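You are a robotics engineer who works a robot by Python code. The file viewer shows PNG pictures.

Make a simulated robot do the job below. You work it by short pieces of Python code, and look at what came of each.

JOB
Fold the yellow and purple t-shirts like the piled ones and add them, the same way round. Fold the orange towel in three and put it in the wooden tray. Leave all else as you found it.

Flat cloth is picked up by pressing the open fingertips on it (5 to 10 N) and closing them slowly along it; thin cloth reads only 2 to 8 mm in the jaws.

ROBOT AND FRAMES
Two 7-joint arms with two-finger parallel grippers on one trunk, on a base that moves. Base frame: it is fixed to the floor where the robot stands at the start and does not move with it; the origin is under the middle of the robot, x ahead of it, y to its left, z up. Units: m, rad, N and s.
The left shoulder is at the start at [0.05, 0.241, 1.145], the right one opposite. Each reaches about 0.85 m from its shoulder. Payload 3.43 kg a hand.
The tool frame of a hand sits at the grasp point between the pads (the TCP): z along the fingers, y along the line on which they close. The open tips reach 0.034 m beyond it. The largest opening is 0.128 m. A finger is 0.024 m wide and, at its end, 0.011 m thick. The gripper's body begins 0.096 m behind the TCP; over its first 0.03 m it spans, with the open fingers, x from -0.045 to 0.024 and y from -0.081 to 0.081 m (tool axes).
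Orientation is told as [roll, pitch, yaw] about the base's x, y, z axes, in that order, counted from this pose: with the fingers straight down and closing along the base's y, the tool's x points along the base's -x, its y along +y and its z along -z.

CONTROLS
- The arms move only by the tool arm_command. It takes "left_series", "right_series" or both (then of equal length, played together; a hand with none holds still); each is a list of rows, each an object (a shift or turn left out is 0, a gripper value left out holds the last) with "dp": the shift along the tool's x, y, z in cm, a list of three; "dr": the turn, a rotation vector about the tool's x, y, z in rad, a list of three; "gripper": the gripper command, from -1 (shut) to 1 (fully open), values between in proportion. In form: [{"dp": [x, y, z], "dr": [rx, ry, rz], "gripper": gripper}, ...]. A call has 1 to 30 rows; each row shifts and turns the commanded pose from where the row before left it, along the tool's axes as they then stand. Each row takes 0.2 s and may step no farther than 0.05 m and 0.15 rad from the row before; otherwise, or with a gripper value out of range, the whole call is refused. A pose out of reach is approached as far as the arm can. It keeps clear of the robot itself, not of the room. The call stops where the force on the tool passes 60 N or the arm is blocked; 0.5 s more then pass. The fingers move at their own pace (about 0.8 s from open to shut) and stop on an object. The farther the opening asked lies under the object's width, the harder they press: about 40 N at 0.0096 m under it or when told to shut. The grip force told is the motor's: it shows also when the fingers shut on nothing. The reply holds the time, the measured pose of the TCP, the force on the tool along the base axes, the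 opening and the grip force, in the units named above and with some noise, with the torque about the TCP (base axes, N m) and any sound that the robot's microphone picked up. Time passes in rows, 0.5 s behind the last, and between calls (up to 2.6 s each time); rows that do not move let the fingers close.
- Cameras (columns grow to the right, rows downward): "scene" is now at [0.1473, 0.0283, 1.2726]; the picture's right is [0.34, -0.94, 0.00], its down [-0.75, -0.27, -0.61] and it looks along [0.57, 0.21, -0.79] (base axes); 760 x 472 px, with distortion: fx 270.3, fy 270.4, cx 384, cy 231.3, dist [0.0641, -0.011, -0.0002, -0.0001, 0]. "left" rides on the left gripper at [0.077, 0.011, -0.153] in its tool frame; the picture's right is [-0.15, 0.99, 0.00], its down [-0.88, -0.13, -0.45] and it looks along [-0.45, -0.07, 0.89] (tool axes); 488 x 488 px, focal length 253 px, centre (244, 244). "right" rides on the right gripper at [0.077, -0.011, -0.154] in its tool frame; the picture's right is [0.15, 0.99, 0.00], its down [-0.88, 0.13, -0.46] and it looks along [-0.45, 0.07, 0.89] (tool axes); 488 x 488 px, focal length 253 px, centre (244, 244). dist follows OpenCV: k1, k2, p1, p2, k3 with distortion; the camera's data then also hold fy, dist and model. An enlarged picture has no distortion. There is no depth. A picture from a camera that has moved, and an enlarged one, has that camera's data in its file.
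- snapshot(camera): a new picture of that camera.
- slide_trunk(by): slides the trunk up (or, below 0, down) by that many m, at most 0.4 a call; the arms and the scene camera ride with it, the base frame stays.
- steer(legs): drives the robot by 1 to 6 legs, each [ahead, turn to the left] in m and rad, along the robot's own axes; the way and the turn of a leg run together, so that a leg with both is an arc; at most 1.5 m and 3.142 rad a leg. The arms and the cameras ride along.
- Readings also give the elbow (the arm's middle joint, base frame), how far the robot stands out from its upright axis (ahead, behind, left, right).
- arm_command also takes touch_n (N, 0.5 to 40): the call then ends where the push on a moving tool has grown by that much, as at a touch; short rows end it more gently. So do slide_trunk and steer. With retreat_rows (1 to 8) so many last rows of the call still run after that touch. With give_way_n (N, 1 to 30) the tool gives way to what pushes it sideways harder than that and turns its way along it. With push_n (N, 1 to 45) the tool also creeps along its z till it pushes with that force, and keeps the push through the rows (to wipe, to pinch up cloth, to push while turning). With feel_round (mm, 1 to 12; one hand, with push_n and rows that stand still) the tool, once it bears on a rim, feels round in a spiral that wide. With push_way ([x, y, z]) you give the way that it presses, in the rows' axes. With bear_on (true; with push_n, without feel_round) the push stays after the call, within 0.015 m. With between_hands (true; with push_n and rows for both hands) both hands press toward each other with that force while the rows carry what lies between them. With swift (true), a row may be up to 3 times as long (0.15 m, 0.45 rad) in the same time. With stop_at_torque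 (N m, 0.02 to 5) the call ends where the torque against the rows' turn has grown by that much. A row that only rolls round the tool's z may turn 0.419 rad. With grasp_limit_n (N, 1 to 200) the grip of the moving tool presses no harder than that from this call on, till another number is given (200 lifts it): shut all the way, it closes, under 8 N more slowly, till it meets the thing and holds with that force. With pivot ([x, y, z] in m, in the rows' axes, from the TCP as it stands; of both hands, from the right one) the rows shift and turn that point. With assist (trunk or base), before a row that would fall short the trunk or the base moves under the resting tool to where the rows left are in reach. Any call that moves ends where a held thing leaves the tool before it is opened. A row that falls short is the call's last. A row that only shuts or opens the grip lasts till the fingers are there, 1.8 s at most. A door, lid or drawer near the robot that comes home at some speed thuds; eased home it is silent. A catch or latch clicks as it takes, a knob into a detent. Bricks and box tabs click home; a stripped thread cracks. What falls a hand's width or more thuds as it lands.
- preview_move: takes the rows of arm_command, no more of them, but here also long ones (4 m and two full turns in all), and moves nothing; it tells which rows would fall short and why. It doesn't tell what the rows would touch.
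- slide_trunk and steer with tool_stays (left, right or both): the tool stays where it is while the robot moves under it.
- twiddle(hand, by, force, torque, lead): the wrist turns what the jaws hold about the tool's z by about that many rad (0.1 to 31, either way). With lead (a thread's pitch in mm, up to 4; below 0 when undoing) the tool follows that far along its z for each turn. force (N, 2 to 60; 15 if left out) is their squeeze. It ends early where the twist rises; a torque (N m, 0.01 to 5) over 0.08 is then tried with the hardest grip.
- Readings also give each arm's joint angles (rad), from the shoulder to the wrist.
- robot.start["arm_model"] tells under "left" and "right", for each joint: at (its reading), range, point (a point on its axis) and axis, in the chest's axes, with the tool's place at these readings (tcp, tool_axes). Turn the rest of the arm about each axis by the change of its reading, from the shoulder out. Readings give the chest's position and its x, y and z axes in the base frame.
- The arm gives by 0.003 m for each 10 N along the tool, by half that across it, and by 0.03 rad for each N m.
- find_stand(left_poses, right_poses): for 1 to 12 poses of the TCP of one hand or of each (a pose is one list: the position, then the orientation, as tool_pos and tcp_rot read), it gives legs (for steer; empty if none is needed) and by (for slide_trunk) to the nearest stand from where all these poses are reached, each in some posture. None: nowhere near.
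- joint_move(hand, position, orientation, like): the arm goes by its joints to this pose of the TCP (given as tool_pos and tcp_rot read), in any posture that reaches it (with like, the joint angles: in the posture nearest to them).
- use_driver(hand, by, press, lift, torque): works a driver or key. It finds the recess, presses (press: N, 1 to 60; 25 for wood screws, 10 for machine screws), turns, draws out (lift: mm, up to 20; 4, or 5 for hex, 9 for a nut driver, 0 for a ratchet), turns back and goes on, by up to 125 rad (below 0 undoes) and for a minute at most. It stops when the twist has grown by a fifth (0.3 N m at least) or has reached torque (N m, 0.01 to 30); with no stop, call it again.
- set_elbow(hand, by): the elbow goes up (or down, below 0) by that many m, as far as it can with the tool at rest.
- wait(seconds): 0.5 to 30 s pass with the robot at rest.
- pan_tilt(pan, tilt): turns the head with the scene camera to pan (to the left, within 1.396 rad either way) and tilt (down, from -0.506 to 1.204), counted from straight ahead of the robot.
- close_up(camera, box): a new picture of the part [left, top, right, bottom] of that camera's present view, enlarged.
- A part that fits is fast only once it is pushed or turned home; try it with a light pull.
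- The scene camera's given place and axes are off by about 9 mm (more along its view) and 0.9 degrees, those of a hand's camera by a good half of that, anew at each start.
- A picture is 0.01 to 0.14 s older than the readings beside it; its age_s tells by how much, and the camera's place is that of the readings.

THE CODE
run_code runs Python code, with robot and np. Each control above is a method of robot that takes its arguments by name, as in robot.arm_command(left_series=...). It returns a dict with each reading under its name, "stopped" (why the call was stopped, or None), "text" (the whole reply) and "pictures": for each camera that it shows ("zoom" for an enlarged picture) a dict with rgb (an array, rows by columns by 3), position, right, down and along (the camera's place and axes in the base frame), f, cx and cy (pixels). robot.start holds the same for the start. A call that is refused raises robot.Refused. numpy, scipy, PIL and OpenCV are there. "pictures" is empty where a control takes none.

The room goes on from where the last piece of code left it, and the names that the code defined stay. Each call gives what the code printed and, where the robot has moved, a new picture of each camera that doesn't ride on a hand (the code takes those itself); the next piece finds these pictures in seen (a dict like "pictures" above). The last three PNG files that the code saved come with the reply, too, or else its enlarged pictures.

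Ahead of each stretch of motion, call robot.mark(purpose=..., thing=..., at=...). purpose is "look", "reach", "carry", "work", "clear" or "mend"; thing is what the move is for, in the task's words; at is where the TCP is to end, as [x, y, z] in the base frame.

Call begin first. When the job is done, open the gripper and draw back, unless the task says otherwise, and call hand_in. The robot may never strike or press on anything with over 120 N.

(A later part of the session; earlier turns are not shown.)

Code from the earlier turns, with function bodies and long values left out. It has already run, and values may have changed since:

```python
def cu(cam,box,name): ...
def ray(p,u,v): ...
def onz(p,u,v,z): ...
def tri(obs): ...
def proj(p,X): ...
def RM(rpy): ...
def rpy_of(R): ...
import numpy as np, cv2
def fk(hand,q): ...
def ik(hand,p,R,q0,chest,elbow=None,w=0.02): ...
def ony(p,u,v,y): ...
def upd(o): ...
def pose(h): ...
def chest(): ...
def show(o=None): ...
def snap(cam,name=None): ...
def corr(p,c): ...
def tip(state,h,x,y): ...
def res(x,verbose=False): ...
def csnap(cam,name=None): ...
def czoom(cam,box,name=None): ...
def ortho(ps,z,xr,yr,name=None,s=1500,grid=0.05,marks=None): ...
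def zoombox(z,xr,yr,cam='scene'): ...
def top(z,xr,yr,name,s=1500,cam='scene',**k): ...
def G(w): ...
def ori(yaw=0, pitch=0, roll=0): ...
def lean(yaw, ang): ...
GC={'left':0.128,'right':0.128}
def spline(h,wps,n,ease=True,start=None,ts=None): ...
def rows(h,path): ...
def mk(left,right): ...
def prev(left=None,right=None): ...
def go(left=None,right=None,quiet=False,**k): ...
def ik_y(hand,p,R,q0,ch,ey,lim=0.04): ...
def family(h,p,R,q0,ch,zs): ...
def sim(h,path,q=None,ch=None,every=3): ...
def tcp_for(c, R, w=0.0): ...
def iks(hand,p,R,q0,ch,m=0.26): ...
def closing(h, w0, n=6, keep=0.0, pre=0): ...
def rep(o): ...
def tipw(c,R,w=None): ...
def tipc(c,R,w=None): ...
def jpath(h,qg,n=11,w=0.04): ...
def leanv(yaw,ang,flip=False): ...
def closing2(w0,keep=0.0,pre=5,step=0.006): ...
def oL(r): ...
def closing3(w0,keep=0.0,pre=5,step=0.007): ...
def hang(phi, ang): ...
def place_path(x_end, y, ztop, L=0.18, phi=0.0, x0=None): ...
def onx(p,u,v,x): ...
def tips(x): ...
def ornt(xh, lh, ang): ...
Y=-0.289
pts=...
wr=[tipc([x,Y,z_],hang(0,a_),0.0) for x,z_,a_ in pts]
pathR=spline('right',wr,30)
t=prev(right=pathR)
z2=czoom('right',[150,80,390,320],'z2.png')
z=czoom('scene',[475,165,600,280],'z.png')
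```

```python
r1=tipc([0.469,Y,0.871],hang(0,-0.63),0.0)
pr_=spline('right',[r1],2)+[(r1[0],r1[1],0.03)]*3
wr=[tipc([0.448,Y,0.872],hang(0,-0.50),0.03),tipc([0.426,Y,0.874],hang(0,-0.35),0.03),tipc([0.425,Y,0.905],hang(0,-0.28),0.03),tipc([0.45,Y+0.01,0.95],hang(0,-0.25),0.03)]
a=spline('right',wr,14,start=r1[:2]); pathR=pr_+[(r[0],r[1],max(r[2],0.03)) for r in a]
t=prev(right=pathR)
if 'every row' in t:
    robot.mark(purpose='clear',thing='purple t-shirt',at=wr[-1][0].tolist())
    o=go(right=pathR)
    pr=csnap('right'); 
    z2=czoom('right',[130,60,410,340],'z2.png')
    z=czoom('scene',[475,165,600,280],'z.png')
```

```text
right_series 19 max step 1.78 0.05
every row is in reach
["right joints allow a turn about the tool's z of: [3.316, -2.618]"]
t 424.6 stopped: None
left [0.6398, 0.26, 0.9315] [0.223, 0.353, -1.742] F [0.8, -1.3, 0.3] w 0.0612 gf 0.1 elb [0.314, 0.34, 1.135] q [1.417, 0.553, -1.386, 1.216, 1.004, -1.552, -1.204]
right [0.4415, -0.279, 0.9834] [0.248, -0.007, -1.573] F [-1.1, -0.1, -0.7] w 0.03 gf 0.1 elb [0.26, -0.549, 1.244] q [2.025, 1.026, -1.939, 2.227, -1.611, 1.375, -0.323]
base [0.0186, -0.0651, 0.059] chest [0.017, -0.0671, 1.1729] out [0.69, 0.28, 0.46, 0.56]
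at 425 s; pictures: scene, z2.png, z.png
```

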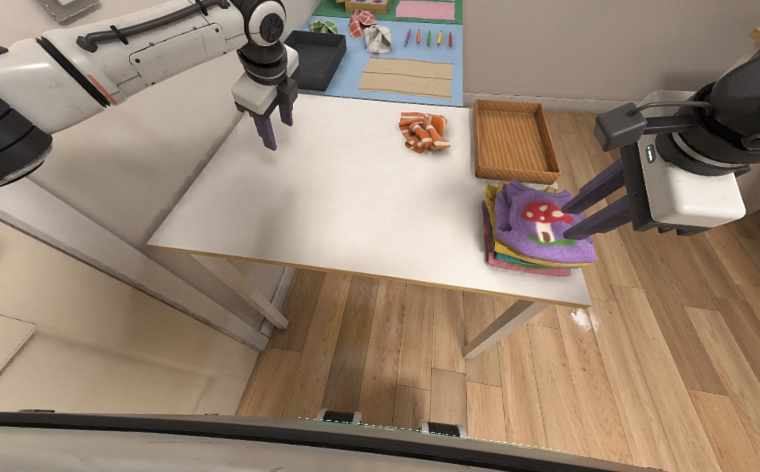

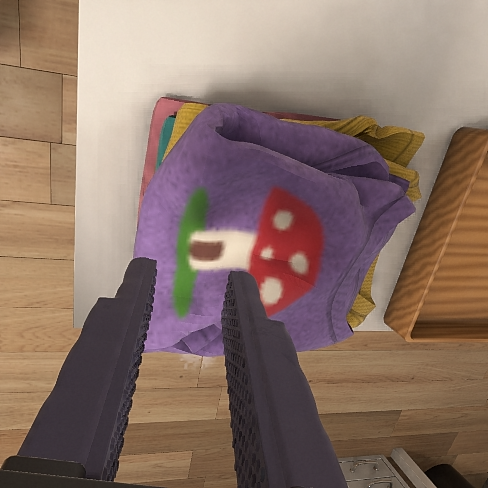

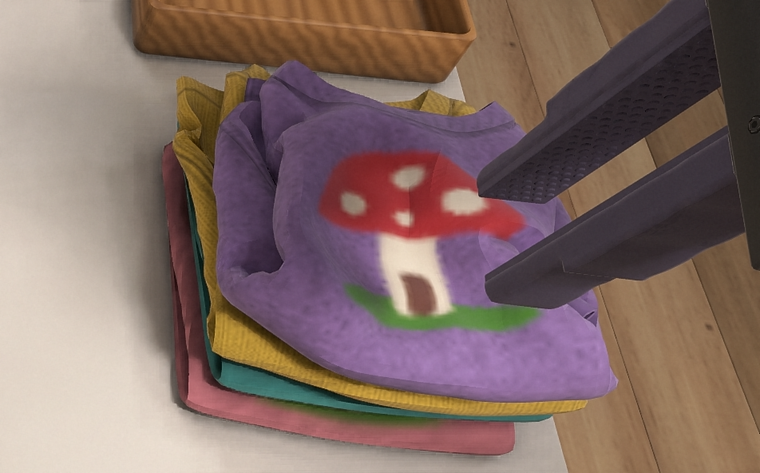

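```python
for nm,a_,b_ in [('top spot',(408,177),(299,263)),('left spot',(351,203),(282,219)),('right spot',(463,201),(272,290)),('small',(402,218),(268,253)),('door',(419,294),(205,250)),('grass L',(346,285),(202,187)),('grass R',(541,311),(183,318)),('collar L',(293,60),(415,208)),('collar R',(496,101),(353,335)),('hollow',(281,268),(218,125)),('near R',(618,383),(143,350)),('yel corner',(217,355),(181,104)),('yel far',(180,78),(424,135))]:
    print(nm,tri([(z,*a_),(z2,*b_)]))
ortho([pr],0.865,(0.42,0.68),(-0.42,-0.16),'or.png',s=2600,grid=0.05)
top(0.865,(0.42,0.68),(-0.42,-0.16),'t2.png',s=2600,grid=0.05)
```

```text
top spot (array([ 0.543, -0.291,  0.874]), [np.float64(0.0006324378876250817), np.float64(0.0006324378876251994)])
left spot (array([ 0.525, -0.264,  0.872]), [np.float64(0.00040720443289810494), np.float64(0.00040720443289796003)])
right spot (array([ 0.523, -0.307,  0.884]), [np.float64(0.0008584768767625948), np.float64(0.0008584768767626274)])
small (array([ 0.522, -0.287,  0.868]), [np.float64(0.0006305564719825313), np.float64(0.000630556471982393)])
door (array([ 0.48 , -0.288,  0.868]), [np.float64(0.0004798932348072431), np.float64(0.0004798932348072657)])
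grass L (array([ 0.466, -0.247,  0.886]), [np.float64(0.0007251265320238482), np.float64(0.0007251265320237268)])
grass R (array([ 0.468, -0.329,  0.882]), [np.float64(0.0007329073270482152), np.float64(0.0007329073270483549)])
collar L (array([ 0.62 , -0.249,  0.868]), [np.float64(0.0011089342102495066), np.float64(0.0011089342102497126)])
collar R (array([ 0.619, -0.356,  0.855]), [np.float64(0.000615296160668145), np.float64(0.0006152961606679978)])
hollow (array([ 0.467, -0.216,  0.894]), [np.float64(0.002031419368030942), np.float64(0.0020314193680307942)])
near R (array([ 0.449, -0.365,  0.864]), [np.float64(0.0014363128415063866), np.float64(0.0014363128415063532)])
yel corner (array([ 0.462, -0.212,  0.827]), [np.float64(0.001989813522793745), np.float64(0.0019898135227936725)])
yel far (array([ 0.64 , -0.206,  0.828]), [np.float64(0.0013163301856140308), np.float64(0.0013163301856138846)])
at 425 s; pictures: or.png, t2.png
```

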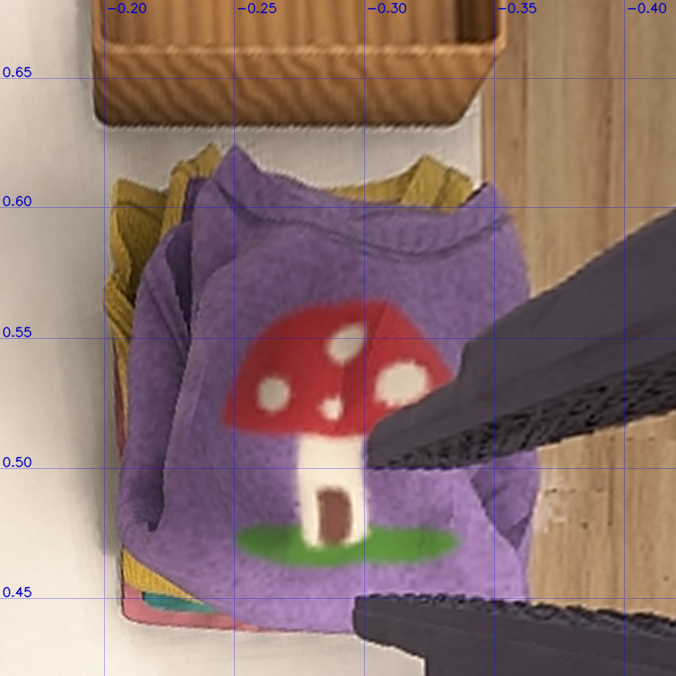

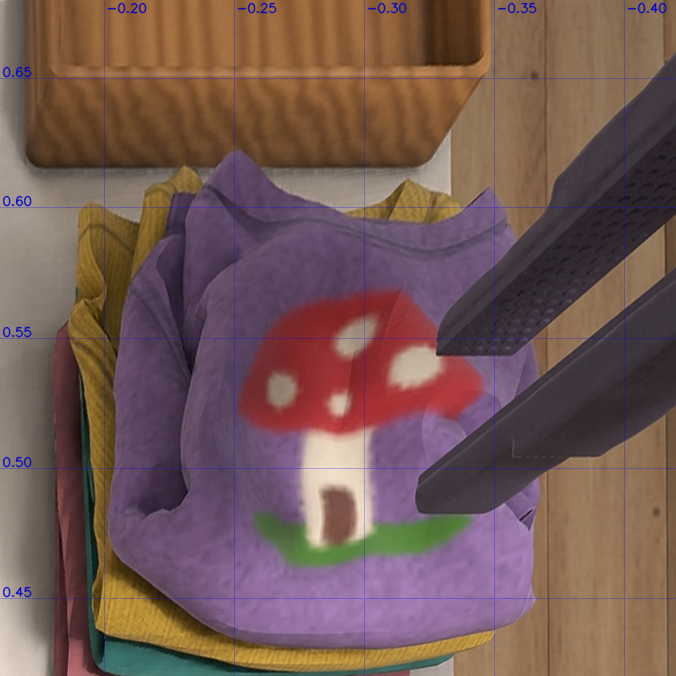

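```python
RPt=ornt(0.0,0.0,0.25)
wr=[tipc([0.462,-0.287,0.945],ornt(0.8,0.0,0.25),0.06),tipc([0.466,-0.287,0.905],RPt,0.085)]
pathR=spline('right',wr,15)
dn=spline('right',[tipc([0.464,-0.287,0.847],RPt,0.085)],8,start=wr[-1][:2]); dn=[(r[0],r[1],0.085) for r in dn]
t=prev(right=pathR+dn)
if 'every row' in t:
    robot.mark(purpose='work',thing='purple t-shirt, pat the fold flat',at=dn[-1][0].tolist())
    o=go(right=pathR,quiet=True)
    o=go(right=dn+[dn[-1]]*2,touch_n=8)
    pr=csnap('right'); 
    z2=czoom('right',[80,60,420,400],'z2.png')
    z=czoom('scene',[475,165,600,280],'z.png')
```

```text
right_series 23 max step 0.9 0.131
every row is in reach
['left_mean force: [1.04, -1.29, -0.14]', 'right_mean force: [-2.06, 0.16, 1.82]', "right joints allow a turn about the tool's z of: [1.745, -4.363]"]
t 432.3 stopped: None
left [0.6397, 0.2601, 0.9316] [0.223, 0.353, -1.742] F [1.1, -1.3, -0.1] w 0.0612 gf 0.0 elb [0.313, 0.339, 1.137] q [1.412, 0.553, -1.388, 1.215, 1.0, -1.545, -1.203]
right [0.4563, -0.287, 0.8813] [0.002, 0.246, 3.14] F [-2.3, 0.2, 1.8] w 0.085 gf 0.4 elb [0.277, -0.545, 1.203] q [1.765, 1.005, -2.037, 2.154, -1.899, 1.185, 1.286]
base [0.0186, -0.0651, 0.059] chest [0.0169, -0.0671, 1.1768] out [0.69, 0.28, 0.46, 0.56]
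at 433 s; pictures: scene, z2.png, z.png
```

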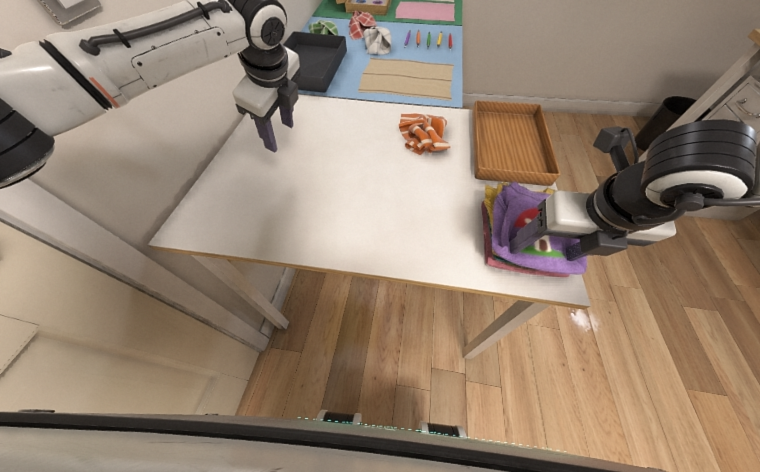

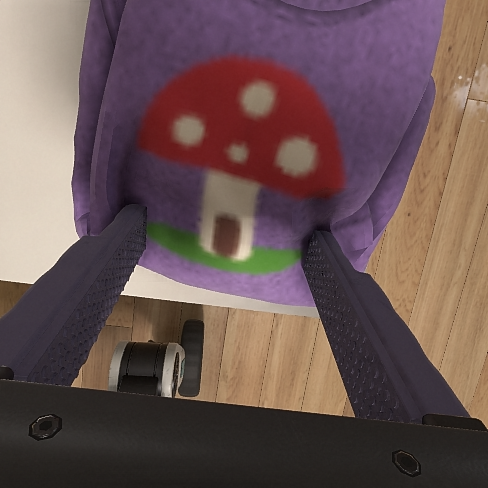

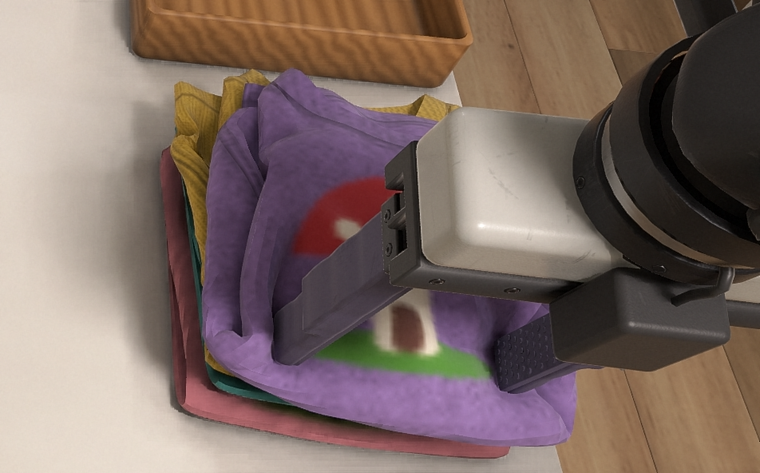

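```python
wr=[tipc([0.465,-0.287,0.905],RPt,0.085),tipc([0.49,-0.24,0.965],ornt(0.05,0.1,0.3),0.07),tipc([0.53,-0.16,0.99],ornt(0.1,0.2,0.38),0.05)]
pathR=spline('right',wr,12)
robot.mark(purpose='clear',thing='purple t-shirt',at=wr[-1][0].tolist())
o=go(right=pathR)
pr=csnap('right','r.png')
z=czoom('scene',[475,165,600,280],'z.png')
zt=czoom('scene',[385,95,465,165],'zt.png')
```

```text
["right joints allow a turn about the tool's z of: [1.745, -4.189]"]
t 436.0 stopped: None
left [0.6397, 0.26, 0.9315] [0.223, 0.353, -1.742] F [1.9, -0.7, 0.0] w 0.0612 gf 0.2 elb [0.314, 0.339, 1.135] q [1.415, 0.553, -1.386, 1.216, 1.002, -1.548, -1.204]
right [0.5169, -0.162, 1.0211] [-0.047, 0.379, -3.053] F [0.1, 0.7, -0.8] w 0.05 gf 0.1 elb [0.331, -0.463, 1.27] q [1.974, 0.654, -1.831, 1.948, -1.628, 1.281, 1.269]
base [0.0186, -0.0651, 0.059] chest [0.017, -0.0671, 1.1741] out [0.69, 0.28, 0.46, 0.48]
at 436 s; pictures: scene, r.png, z.png, zt.png
```

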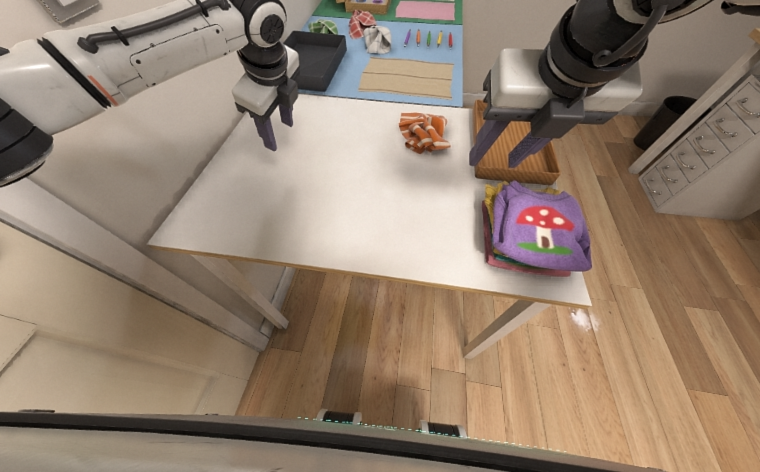

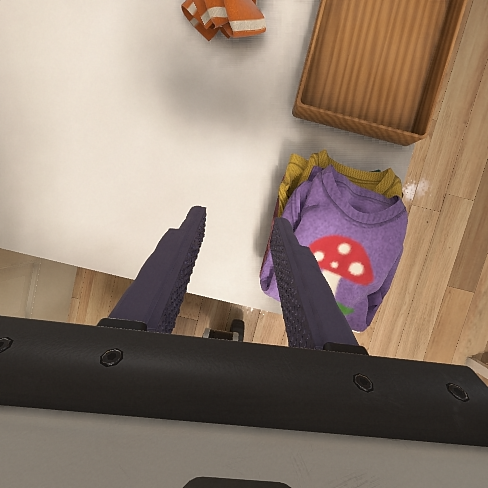

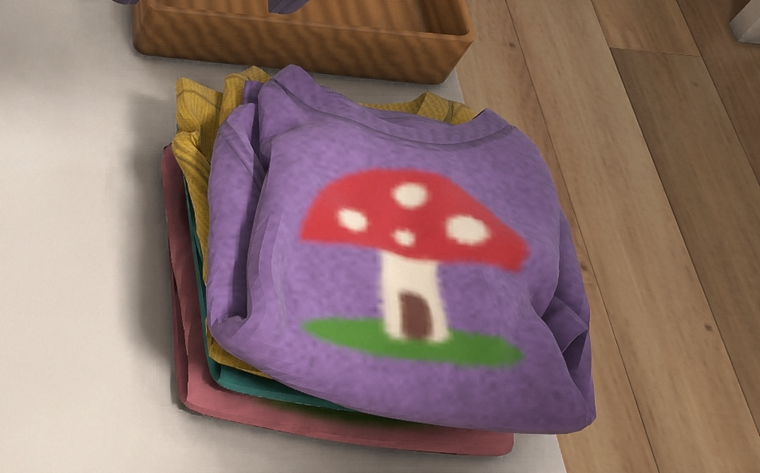

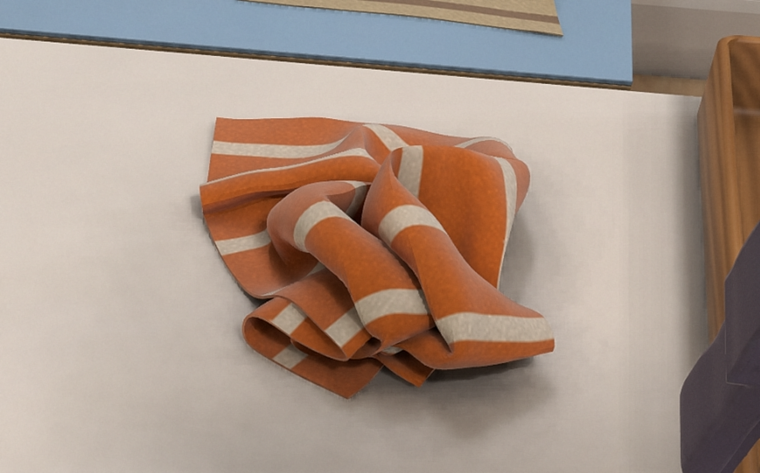

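```python
z2=czoom('right',[245,140,445,340],'z2.png')
top(0.855,(0.40,0.68),(-0.42,-0.16),'t2.png',s=2600,grid=0.05)
```

```text
at 436 s; pictures: z2.png, t2.png
```

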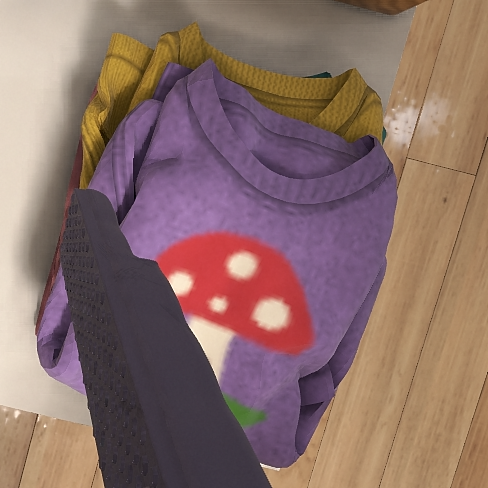

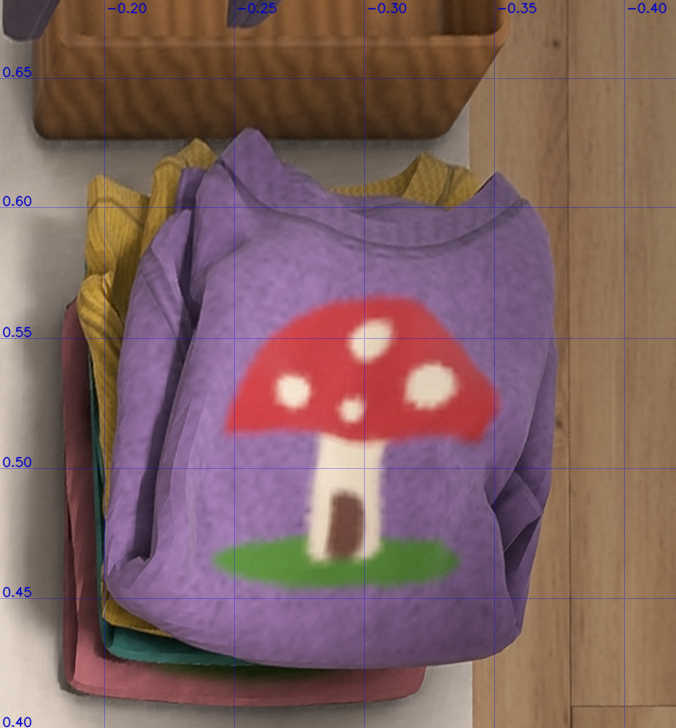

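```python
for nm,a_,b_ in [('top spot',(409,195),(241,265)),('left spot',(351,219),(178,283)),('right spot',(466,229),(271,313)),('small',(404,237),(218,304)),('grass R',(523,358),(266,412)),('cap R',(527,267),(308,351)),('collar L',(293,65),(211,60)),('collar R',(488,109),(375,137)),('near R',(590,428),(290,467)),('near L',(222,345),(48,368))]:
    print(nm,tri([(z,*a_),(z2,*b_)]))
zs=czoom('scene',[460,85,580,195],'zs.png')
z3=czoom('right',[280,0,480,200],'z3.png')
```

```text
top spot (array([ 0.533, -0.29 ,  0.874]), [np.float64(0.0003546894257688959), np.float64(0.0003546894257689389)])
left spot (array([ 0.516, -0.263,  0.872]), [np.float64(0.00048186678749284194), np.float64(0.0004818667874928995)])
right spot (array([ 0.513, -0.31 ,  0.877]), [np.float64(0.0003738509874575167), np.float64(0.0003738509874573692)])
small (array([ 0.51 , -0.286,  0.87 ]), [np.float64(0.0004550864872862155), np.float64(0.0004550864872862221)])
grass R (array([ 0.459, -0.332,  0.859]), [np.float64(0.0008657612805383304), np.float64(0.0008657612805380145)])
cap R (array([ 0.498, -0.336,  0.874]), [np.float64(7.284085767035202e-05), np.float64(7.284085767058966e-05)])
collar L (array([ 0.632, -0.255,  0.854]), [np.float64(0.0016061104839684213), np.float64(0.0016061104839683483)])
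collar R (array([ 0.615, -0.352,  0.852]), [np.float64(0.0018063922362433504), np.float64(0.001806392236243256)])
near R (array([ 0.431, -0.356,  0.854]), [np.float64(0.0006176453004551676), np.float64(0.0006176453004549103)])
near L (array([ 0.453, -0.21 ,  0.849]), [np.float64(0.002402966607970788), np.float64(0.0024029666079708385)])
at 436 s; pictures: zs.png, z3.png
```

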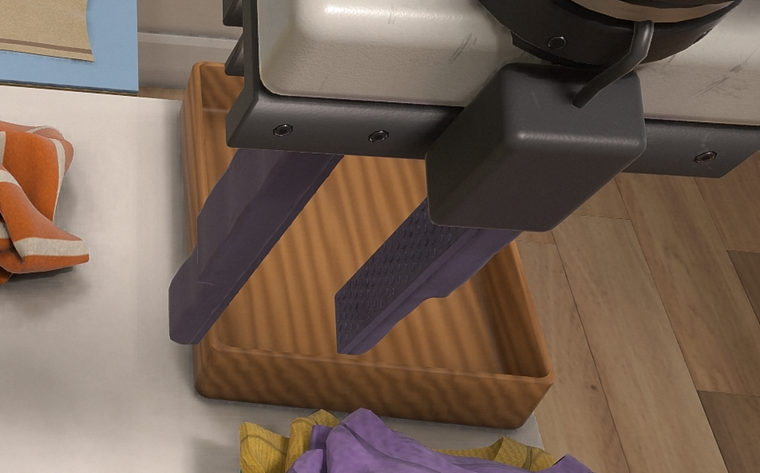

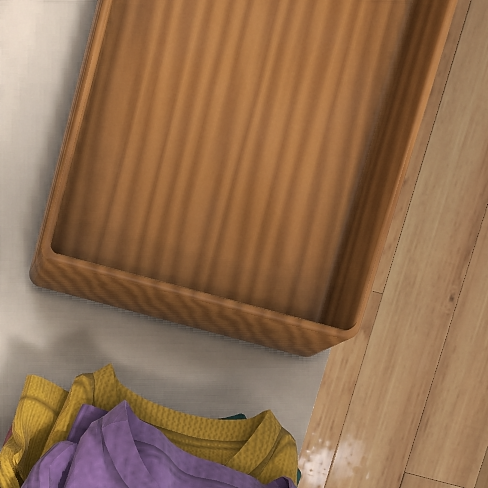

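```python
print('rim near R',tri([(zs,552,379),(z3,358,333)]),'rim near L',tri([(zs,197,345),(z3,42,250)]))
robot.mark(purpose='reach',thing='orange towel',at=[0.707,-0.151,1.021])
o=robot.steer(legs=[[0.19,0.0]]); upd(o); show()
pr=csnap('right','r.png'); pl=csnap('left','l.png')
```

```text
rim near R (array([ 0.715, -0.386,  0.812]), [np.float64(0.0006622762631040432), np.float64(0.0006622762631038684)]) rim near L (array([ 0.717, -0.193,  0.808]), [np.float64(0.003183902134841389), np.float64(0.00318390213484144)])
left [0.831, 0.2689, 0.9313] [0.227, 0.354, -1.752] F [0.0, -0.9, 0.0] w 0.0612 gf 0.1 elb [0.504, 0.351, 1.135] q [1.415, 0.557, -1.386, 1.222, 1.0, -1.545, -1.208]
right [0.7059, -0.153, 1.0212] [-0.047, 0.379, -3.056] F [-0.4, 0.1, -0.7] w 0.05 gf 0.0 elb [0.519, -0.453, 1.27] q [1.974, 0.656, -1.831, 1.95, -1.627, 1.281, 1.269]
base [0.209, -0.0534, 0.056] chest [0.2066, -0.0555, 1.174] out [0.69, 0.28, 0.46, 0.48]
at 438 s; pictures: scene, r.png, l.png
```

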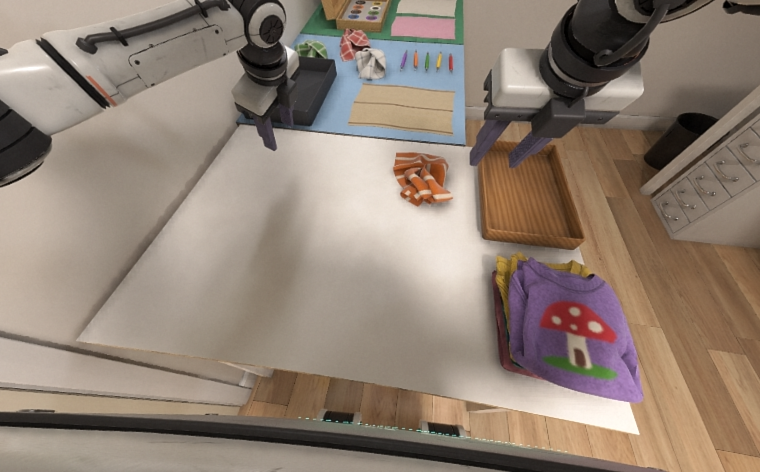

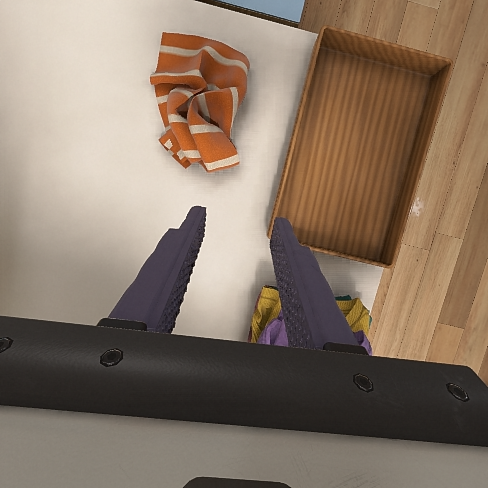

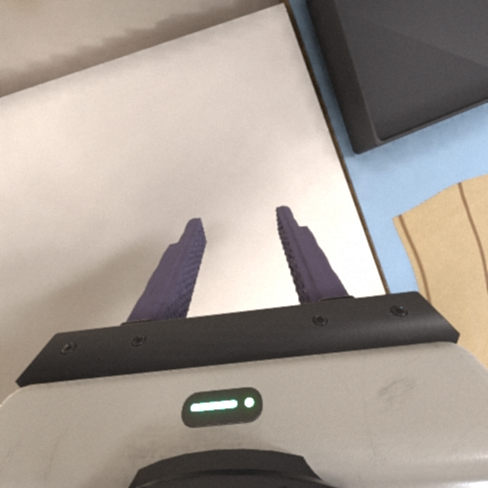

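```python
zt=czoom('scene',[380,145,470,215],'zt.png')
z2=czoom('right',[125,22,285,182],'z2.png')
z3=czoom('right',[145,95,245,185],'z3.png')
p=csnap('scene')
for nm,a_,b_ in [('far L',(482,143),(323,27)),('far R',(555,145),(451,60)),('near R',(583,241),(391,263))]:
    print(nm,tri([(p,*a_),(pr,*b_)]))
```

```text
far L (array([ 1.016, -0.202,  0.797]), [np.float64(0.0038276842482025328), np.float64(0.00382768424820254)])
far R (array([ 1.013, -0.385,  0.808]), [np.float64(0.0013609061728269319), np.float64(0.001360906172827057)])
near R (array([ 0.716, -0.387,  0.803]), [np.float64(0.0001629337040613049), np.float64(0.00016293370406126757)])
at 438 s; pictures: zt.png, z2.png, z3.png
```

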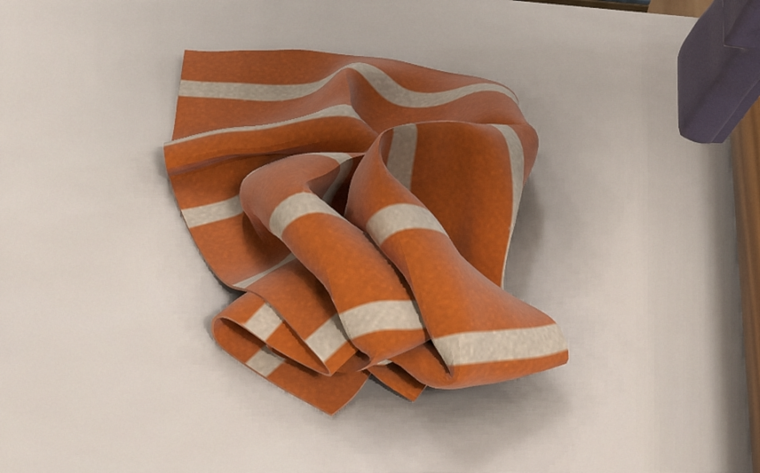

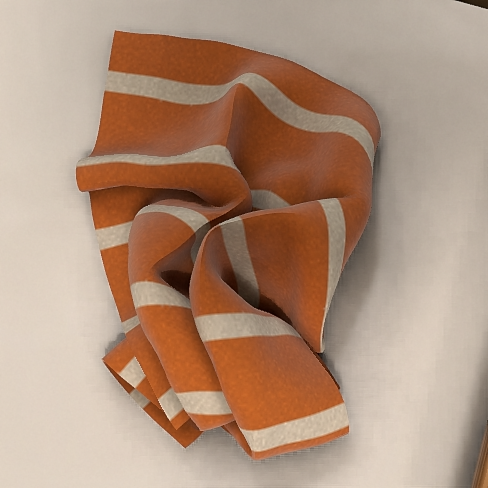

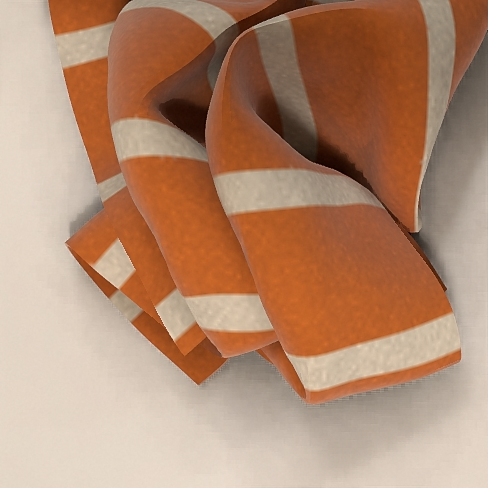

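```python
for nm,a_,b_ in [('A',(185,50),(115,31)),('stripe1 L',(179,89),(106,81)),('ridge',(165,150),(77,168)),('stripe1 hump',(356,66),(247,77)),('stripe3 L',(184,216),(98,240)),('B',(333,414),(186,447)),('C?',(568,358),(349,430)),('C2',(450,378),(250,455)),('top',(415,124),(240,215)),('stripe top',(515,128),(338,200))]:
    print(nm,tri([(zt,*a_),(z2,*b_)]))
print(onz(zt,185,50,0.782),onz(zt,280,50,0.782),onz(z2,115,31,0.782),onz(z2,200,40,0.782))
```

```text
A (array([0.965, 0.027, 0.78 ]), [np.float64(0.0010218673961584375), np.float64(0.0010218673961585921)])
stripe1 L (array([0.942, 0.026, 0.78 ]), [np.float64(0.001122681823563517), np.float64(0.0011226818235634658)])
ridge (array([0.894, 0.026, 0.79 ]), [np.float64(0.0013600214982109654), np.float64(0.0013600214982109368)])
stripe1 hump (array([ 0.954, -0.043,  0.79 ]), [np.float64(0.001684096854155748), np.float64(0.0016840968541557515)])
stripe3 L (array([0.869, 0.015, 0.781]), [np.float64(0.0003354397143831253), np.float64(0.0003354397143833144)])
B (array([ 0.782, -0.049,  0.778]), [np.float64(0.0007776888670382157), np.float64(0.0007776888670381767)])
C? (array([ 0.807, -0.128,  0.793]), [np.float64(0.0008296947606473208), np.float64(0.0008296947606473345)])
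C2 (array([ 0.782, -0.086,  0.804]), [np.float64(0.0009426700948232231), np.float64(0.0009426700948231563)])
top (array([ 0.873, -0.065,  0.834]), [np.float64(0.001570927718266144), np.float64(0.0015709277182662075)])
stripe top (array([ 0.898, -0.102,  0.816]), [np.float64(0.0024915257828879403), np.float64(0.0024915257828879)])
[0.962 0.026 0.782] [ 0.967 -0.013  0.782] [0.965 0.027 0.782] [ 0.971 -0.014  0.782]
at 438 s; pictures: none, as the robot has not moved
```

```python
for hd,ln in [(-0.15,0.58),(-0.2,0.62),(-0.2,0.66),(-0.1,0.66)]:
    RA=ornt(hd,hd,ln)
    cA=tipw([0.948,-0.002,0.778],RA,0.036)
    path=spline('left',[tipc([0.90,0.13,0.90],ornt(0.6,0.1,0.52),0.045),tipc([0.945,0.01,0.85],ornt(hd+0.1,hd,ln),0.036),cA],20)
    print(hd,ln,prev(left=path)[:230]); sim('left',path,every=30)
```

```text
left_series 20 max step 2.33 0.1
left hand would fall short: row 20 (row 20: the arm would meet the robot's body; short by 0.009 m and 0.017 rad; the last pose is in reach with the trunk moved by -0.05 m; with assist the robot looks for a place from which the rows are in reach)
-0.15 0.58 left hand would fall short: row 20 (row 20: the arm would meet the robot's body; short by 0.009 m and 0.017 rad; the last pose is in reach with the trunk moved by -0.05 m; with assist the robot looks for a place from which the row
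left 0 [0.834 0.26  0.931] [ 1.42  0.55 -1.39  1.23  1.   -1.53 -1.23] 0.0 0.0 elb [0.506 0.348 1.135]
left 19 [ 0.94  -0.001  0.813] [ 1.27 -0.27 -1.44  0.13  1.16 -0.74 -2.85] 0.003 0.011 elb [0.529 0.103 1.09 ]
max elbow y 0.348
left_series 20 max step 2.18 0.103
every row is in reach
-0.2 0.62 every row is in reach
left 0 [0.834 0.26  0.931] [ 1.42  0.55 -1.39  1.23  1.   -1.53 -1.23] 0.0 0.0 elb [0.506 0.348 1.135]
left 19 [ 0.938 -0.     0.813] [ 1.26 -0.16 -1.48  0.34  1.12 -0.73 -2.77] 0.0 0.0 elb [0.535 0.137 1.082]
max elbow y 0.348
left_series 20 max step 2.17 0.103
every row is in reach
-0.2 0.66 every row is in reach
left 0 [0.835 0.26  0.931] [ 1.42  0.55 -1.39  1.23  1.   -1.53 -1.23] 0.0 0.0 elb [0.506 0.348 1.135]
left 19 [0.937 0.    0.812] [ 1.25 -0.08 -1.53  0.5   1.04 -0.71 -2.63] 0.0 0.0 elb [0.536 0.161 1.077]
max elbow y 0.348
left_series 20 max step 2.43 0.098
every row is in reach
-0.1 0.66 every row is in reach
left 0 [0.834 0.261 0.931] [ 1.42  0.55 -1.39  1.23  1.   -1.53 -1.23] 0.0 0.0 elb [0.506 0.348 1.135]
left 19 [ 0.937 -0.001  0.812] [ 1.25 -0.12 -1.56  0.46  0.98 -0.74 -2.48] 0.0 0.0 elb [0.535 0.147 1.079]
max elbow y 0.348
at 438 s; pictures: scene
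```

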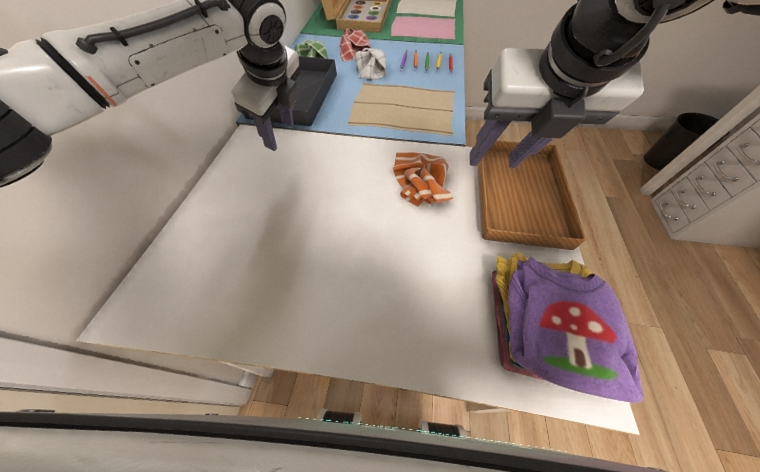

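```python
RA=ornt(-0.15,-0.15,0.63)
cA=tipw([0.950,-0.002,0.790],RA,0.036)
pathL=spline('left',[tipc([0.90,0.13,0.90],ornt(0.6,0.1,0.52),0.045),tipc([0.95,0.01,0.845],ornt(-0.05,-0.15,0.62),0.036),cA],20)
t=prev(left=pathL+spline('left',[tipw([0.950,-0.002,0.777],RA,0.036)],2,start=cA[:2]))
if 'every row' in t:
    robot.mark(purpose='reach',thing='orange towel, free corner',at=cA[0].tolist())
    o=go(left=pathL)
    pl=csnap('left','l.png'); z2=czoom('right',[100,0,300,200],'z2.png')
```

```text
left_series 22 max step 2.2 0.097
every row is in reach
["left joints allow a turn about the tool's z of: [0.349, -5.76]"]
t 442.3 stopped: None
left [0.9398, -0.0013, 0.8246] [-0.002, 0.63, 2.99] F [0.3, -0.6, 0.6] w 0.0362 gf 0.0 elb [0.537, 0.142, 1.0859] q [1.271, -0.141, -1.485, 0.4, 1.042, -0.768, -2.644]
right [0.7061, -0.1531, 1.0214] [-0.047, 0.379, -3.056] F [-1.0, 0.1, -1.1] w 0.05 gf 0.1 elb [0.519, -0.453, 1.271] q [1.974, 0.656, -1.831, 1.95, -1.628, 1.281, 1.269]
base [0.2095, -0.0534, 0.056] chest [0.2068, -0.0557, 1.1747] out [0.77, 0.28, 0.3, 0.48]
at 442 s; pictures: scene, l.png, z2.png
```

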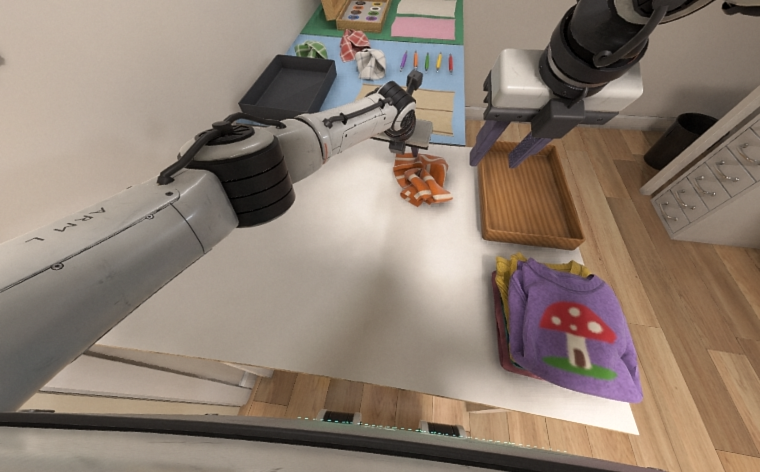

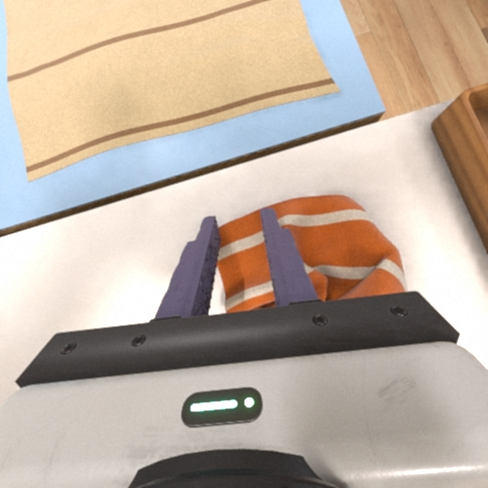

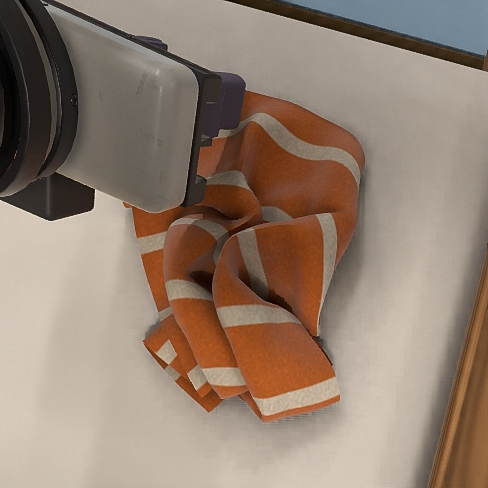

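```python
print(onz(pl,219,262,0.782),onz(pl,224,298,0.784),onz(pl,222,224,0.782),onz(pl,260,208,0.782))
p0,R0=pose('left')
for sx in (-1,1):
  for sy in (-1,1):
    c=p0+R0@np.array([0.012*sx,0.018*sy,0.034]); print(c,proj(pl,c),proj(pl,np.array([c[0],c[1],0.782])))
z3=czoom('left',[180,180,320,320],'z3.png')
```

```text
[0.939 0.024 0.782] [0.907 0.028 0.784] [0.972 0.013 0.782] [ 0.976 -0.024  0.782]
[0.953 0.015 0.79 ] [[223.525 242.906]] [[224.972 244.3  ]]
[ 0.947 -0.021  0.79 ] [[264.851 237.191]] [[264.848 238.789]]
[0.972 0.012 0.804] [[218.152 217.186]] [[222.587 223.412]]
[ 0.966 -0.024  0.804] [[261.594 210.907]] [[261.899 217.777]]
at 442 s; pictures: z3.png
```

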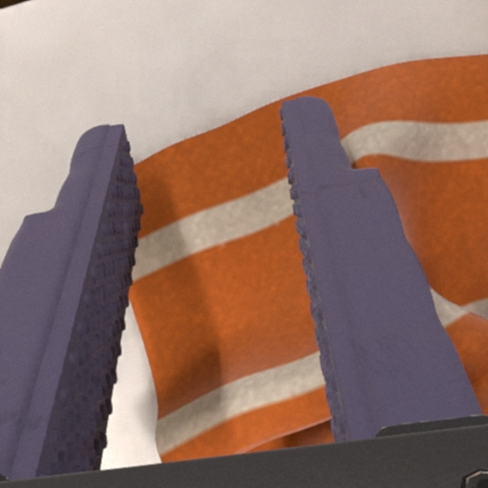

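```python
R=pose('left')[1]
o=robot.arm_command(left_series=closing2(0.036,0.0,pre=6),push_n=7.5,push_way=(R.T@[0,0,-1]).tolist()); GC['left']=0.0
upd(o); show()
z3=czoom('left',[150,150,400,400],'z3.png'); z2=czoom('right',[100,0,300,200],'z2.png')
```

```text
left [0.9405, -0.0014, 0.816] [0.002, 0.642, 2.993] F [1.5, -0.4, 7.0] w 0.0025 gf 10.7 elb [0.534, 0.135, 1.082] q [1.251, -0.164, -1.471, 0.353, 1.03, -0.731, -2.662]
right [0.7056, -0.153, 1.0217] [-0.047, 0.381, -3.056] F [-0.8, -0.1, -1.0] w 0.05 gf 0.1 elb [0.519, -0.453, 1.271] q [1.974, 0.656, -1.831, 1.95, -1.628, 1.281, 1.269]
base [0.2095, -0.0534, 0.056] chest [0.2062, -0.0555, 1.1746] out [0.77, 0.28, 0.3, 0.48]
at 464 s; pictures: scene, z3.png, z2.png
```

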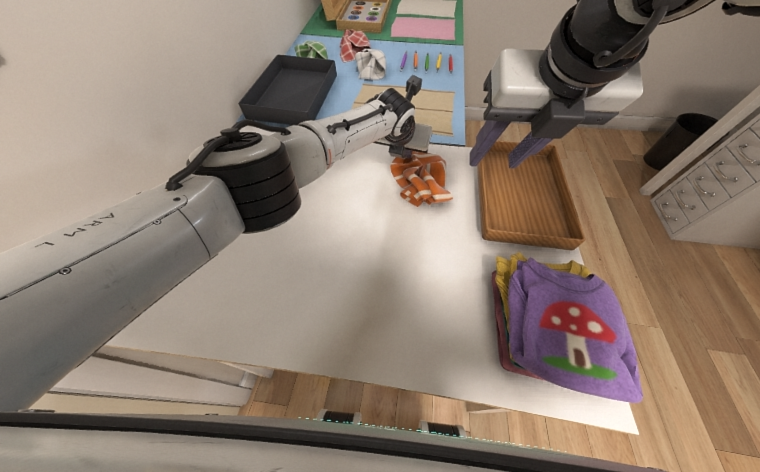

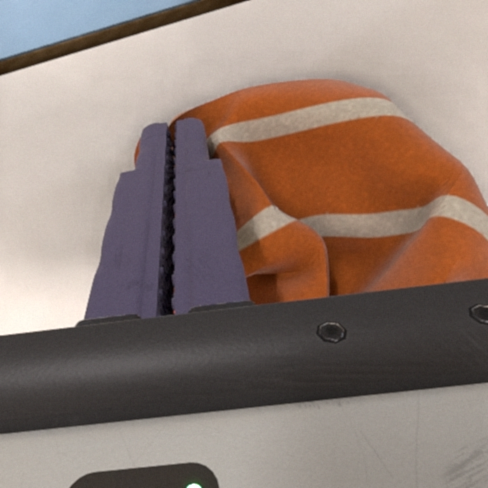

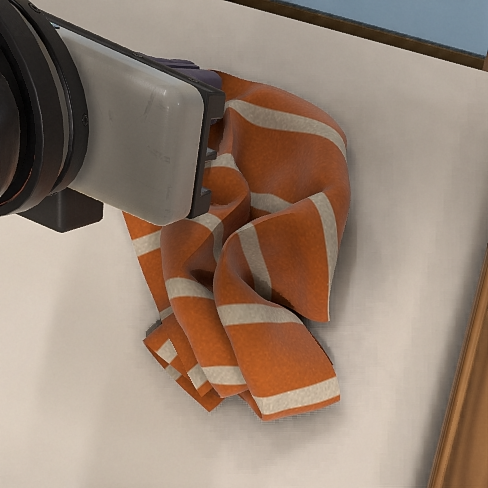

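```python
wl=[tipc([0.945,0.008,0.87],ornt(-0.15,-0.15,0.66),0.0),tipc([0.895,0.06,1.05],ornt(-0.05,-0.05,0.9),0.0),tipc([0.84,0.11,1.24],ornt(0.05,0.05,1.12),0.0)]
pathL=spline('left',wl,24)
t=prev(left=pathL); sim('left',pathL,every=8)
if 'every row' in t:
    robot.mark(purpose='work',thing='orange towel, hang it out',at=wl[-1][0].tolist())
    o=go(left=pathL)
    pr=csnap('right','r.png'); pl=csnap('left','l.png')
```

```text
left_series 24 max step 2.47 0.034
every row is in reach
left 0 [ 0.939 -0.     0.827] [ 1.27 -0.1  -1.49  0.48  1.   -0.77 -2.59] 0.0 0.0 elb [0.537 0.153 1.084]
left 8 [0.903 0.03  0.971] [ 1.45  0.27 -1.48  1.24  0.85 -1.08 -2.2 ] 0.0 0.0 elb [0.539 0.271 1.139]
left 16 [0.844 0.081 1.146] [ 1.66  0.52 -1.37  1.71  0.79 -1.36 -2.01] 0.0 0.0 elb [0.511 0.341 1.204]
left 23 [0.809 0.108 1.255] [ 1.82  0.58 -1.28  1.8   0.84 -1.5  -2.01] 0.0 0.0 elb [0.492 0.357 1.247]
max elbow y 0.357
["left joints allow a turn about the tool's z of: [1.222, -5.411]"]
t 469.2 stopped: None
left [0.8122, 0.1077, 1.253] [-0.017, 1.11, -3.108] F [1.8, 1.6, -0.7] w 0.0025 gf 10.8 elb [0.493, 0.356, 1.25] q [1.831, 0.576, -1.297, 1.791, 0.846, -1.494, -2.011]
right [0.706, -0.153, 1.0216] [-0.047, 0.381, -3.056] F [-0.2, -1.1, 0.1] w 0.05 gf 0.0 elb [0.519, -0.453, 1.271] q [1.972, 0.656, -1.831, 1.95, -1.628, 1.281, 1.269]
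base [0.2095, -0.0534, 0.056] chest [0.2067, -0.0555, 1.1749] out [0.65, 0.28, 0.46, 0.48]
at 470 s; pictures: scene, r.png, l.png
```

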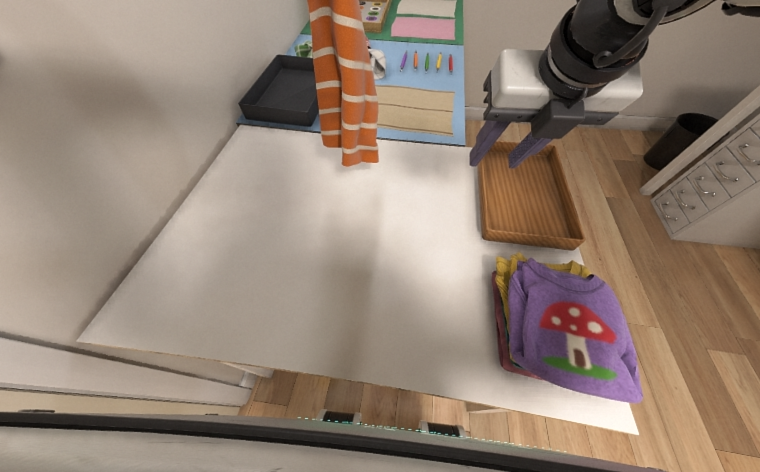

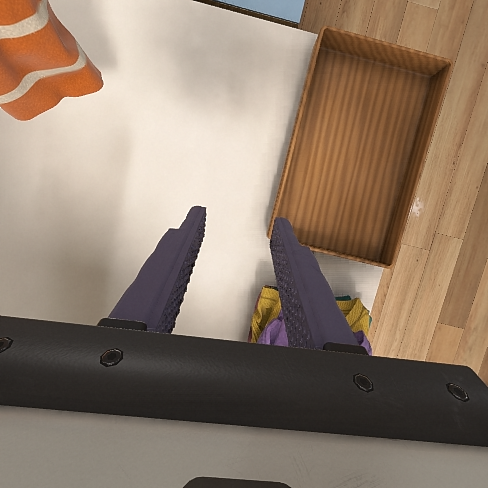

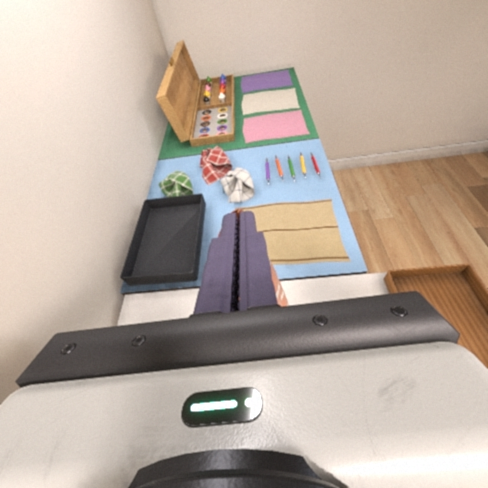

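```python
zt=czoom('scene',[230,0,470,175],'zt.png')
z2=czoom('right',[0,0,140,140],'z2.png')
z3=czoom('left',[190,190,320,320],'z3.png')
```

```text
at 473 s; pictures: zt.png, z2.png, z3.png
```

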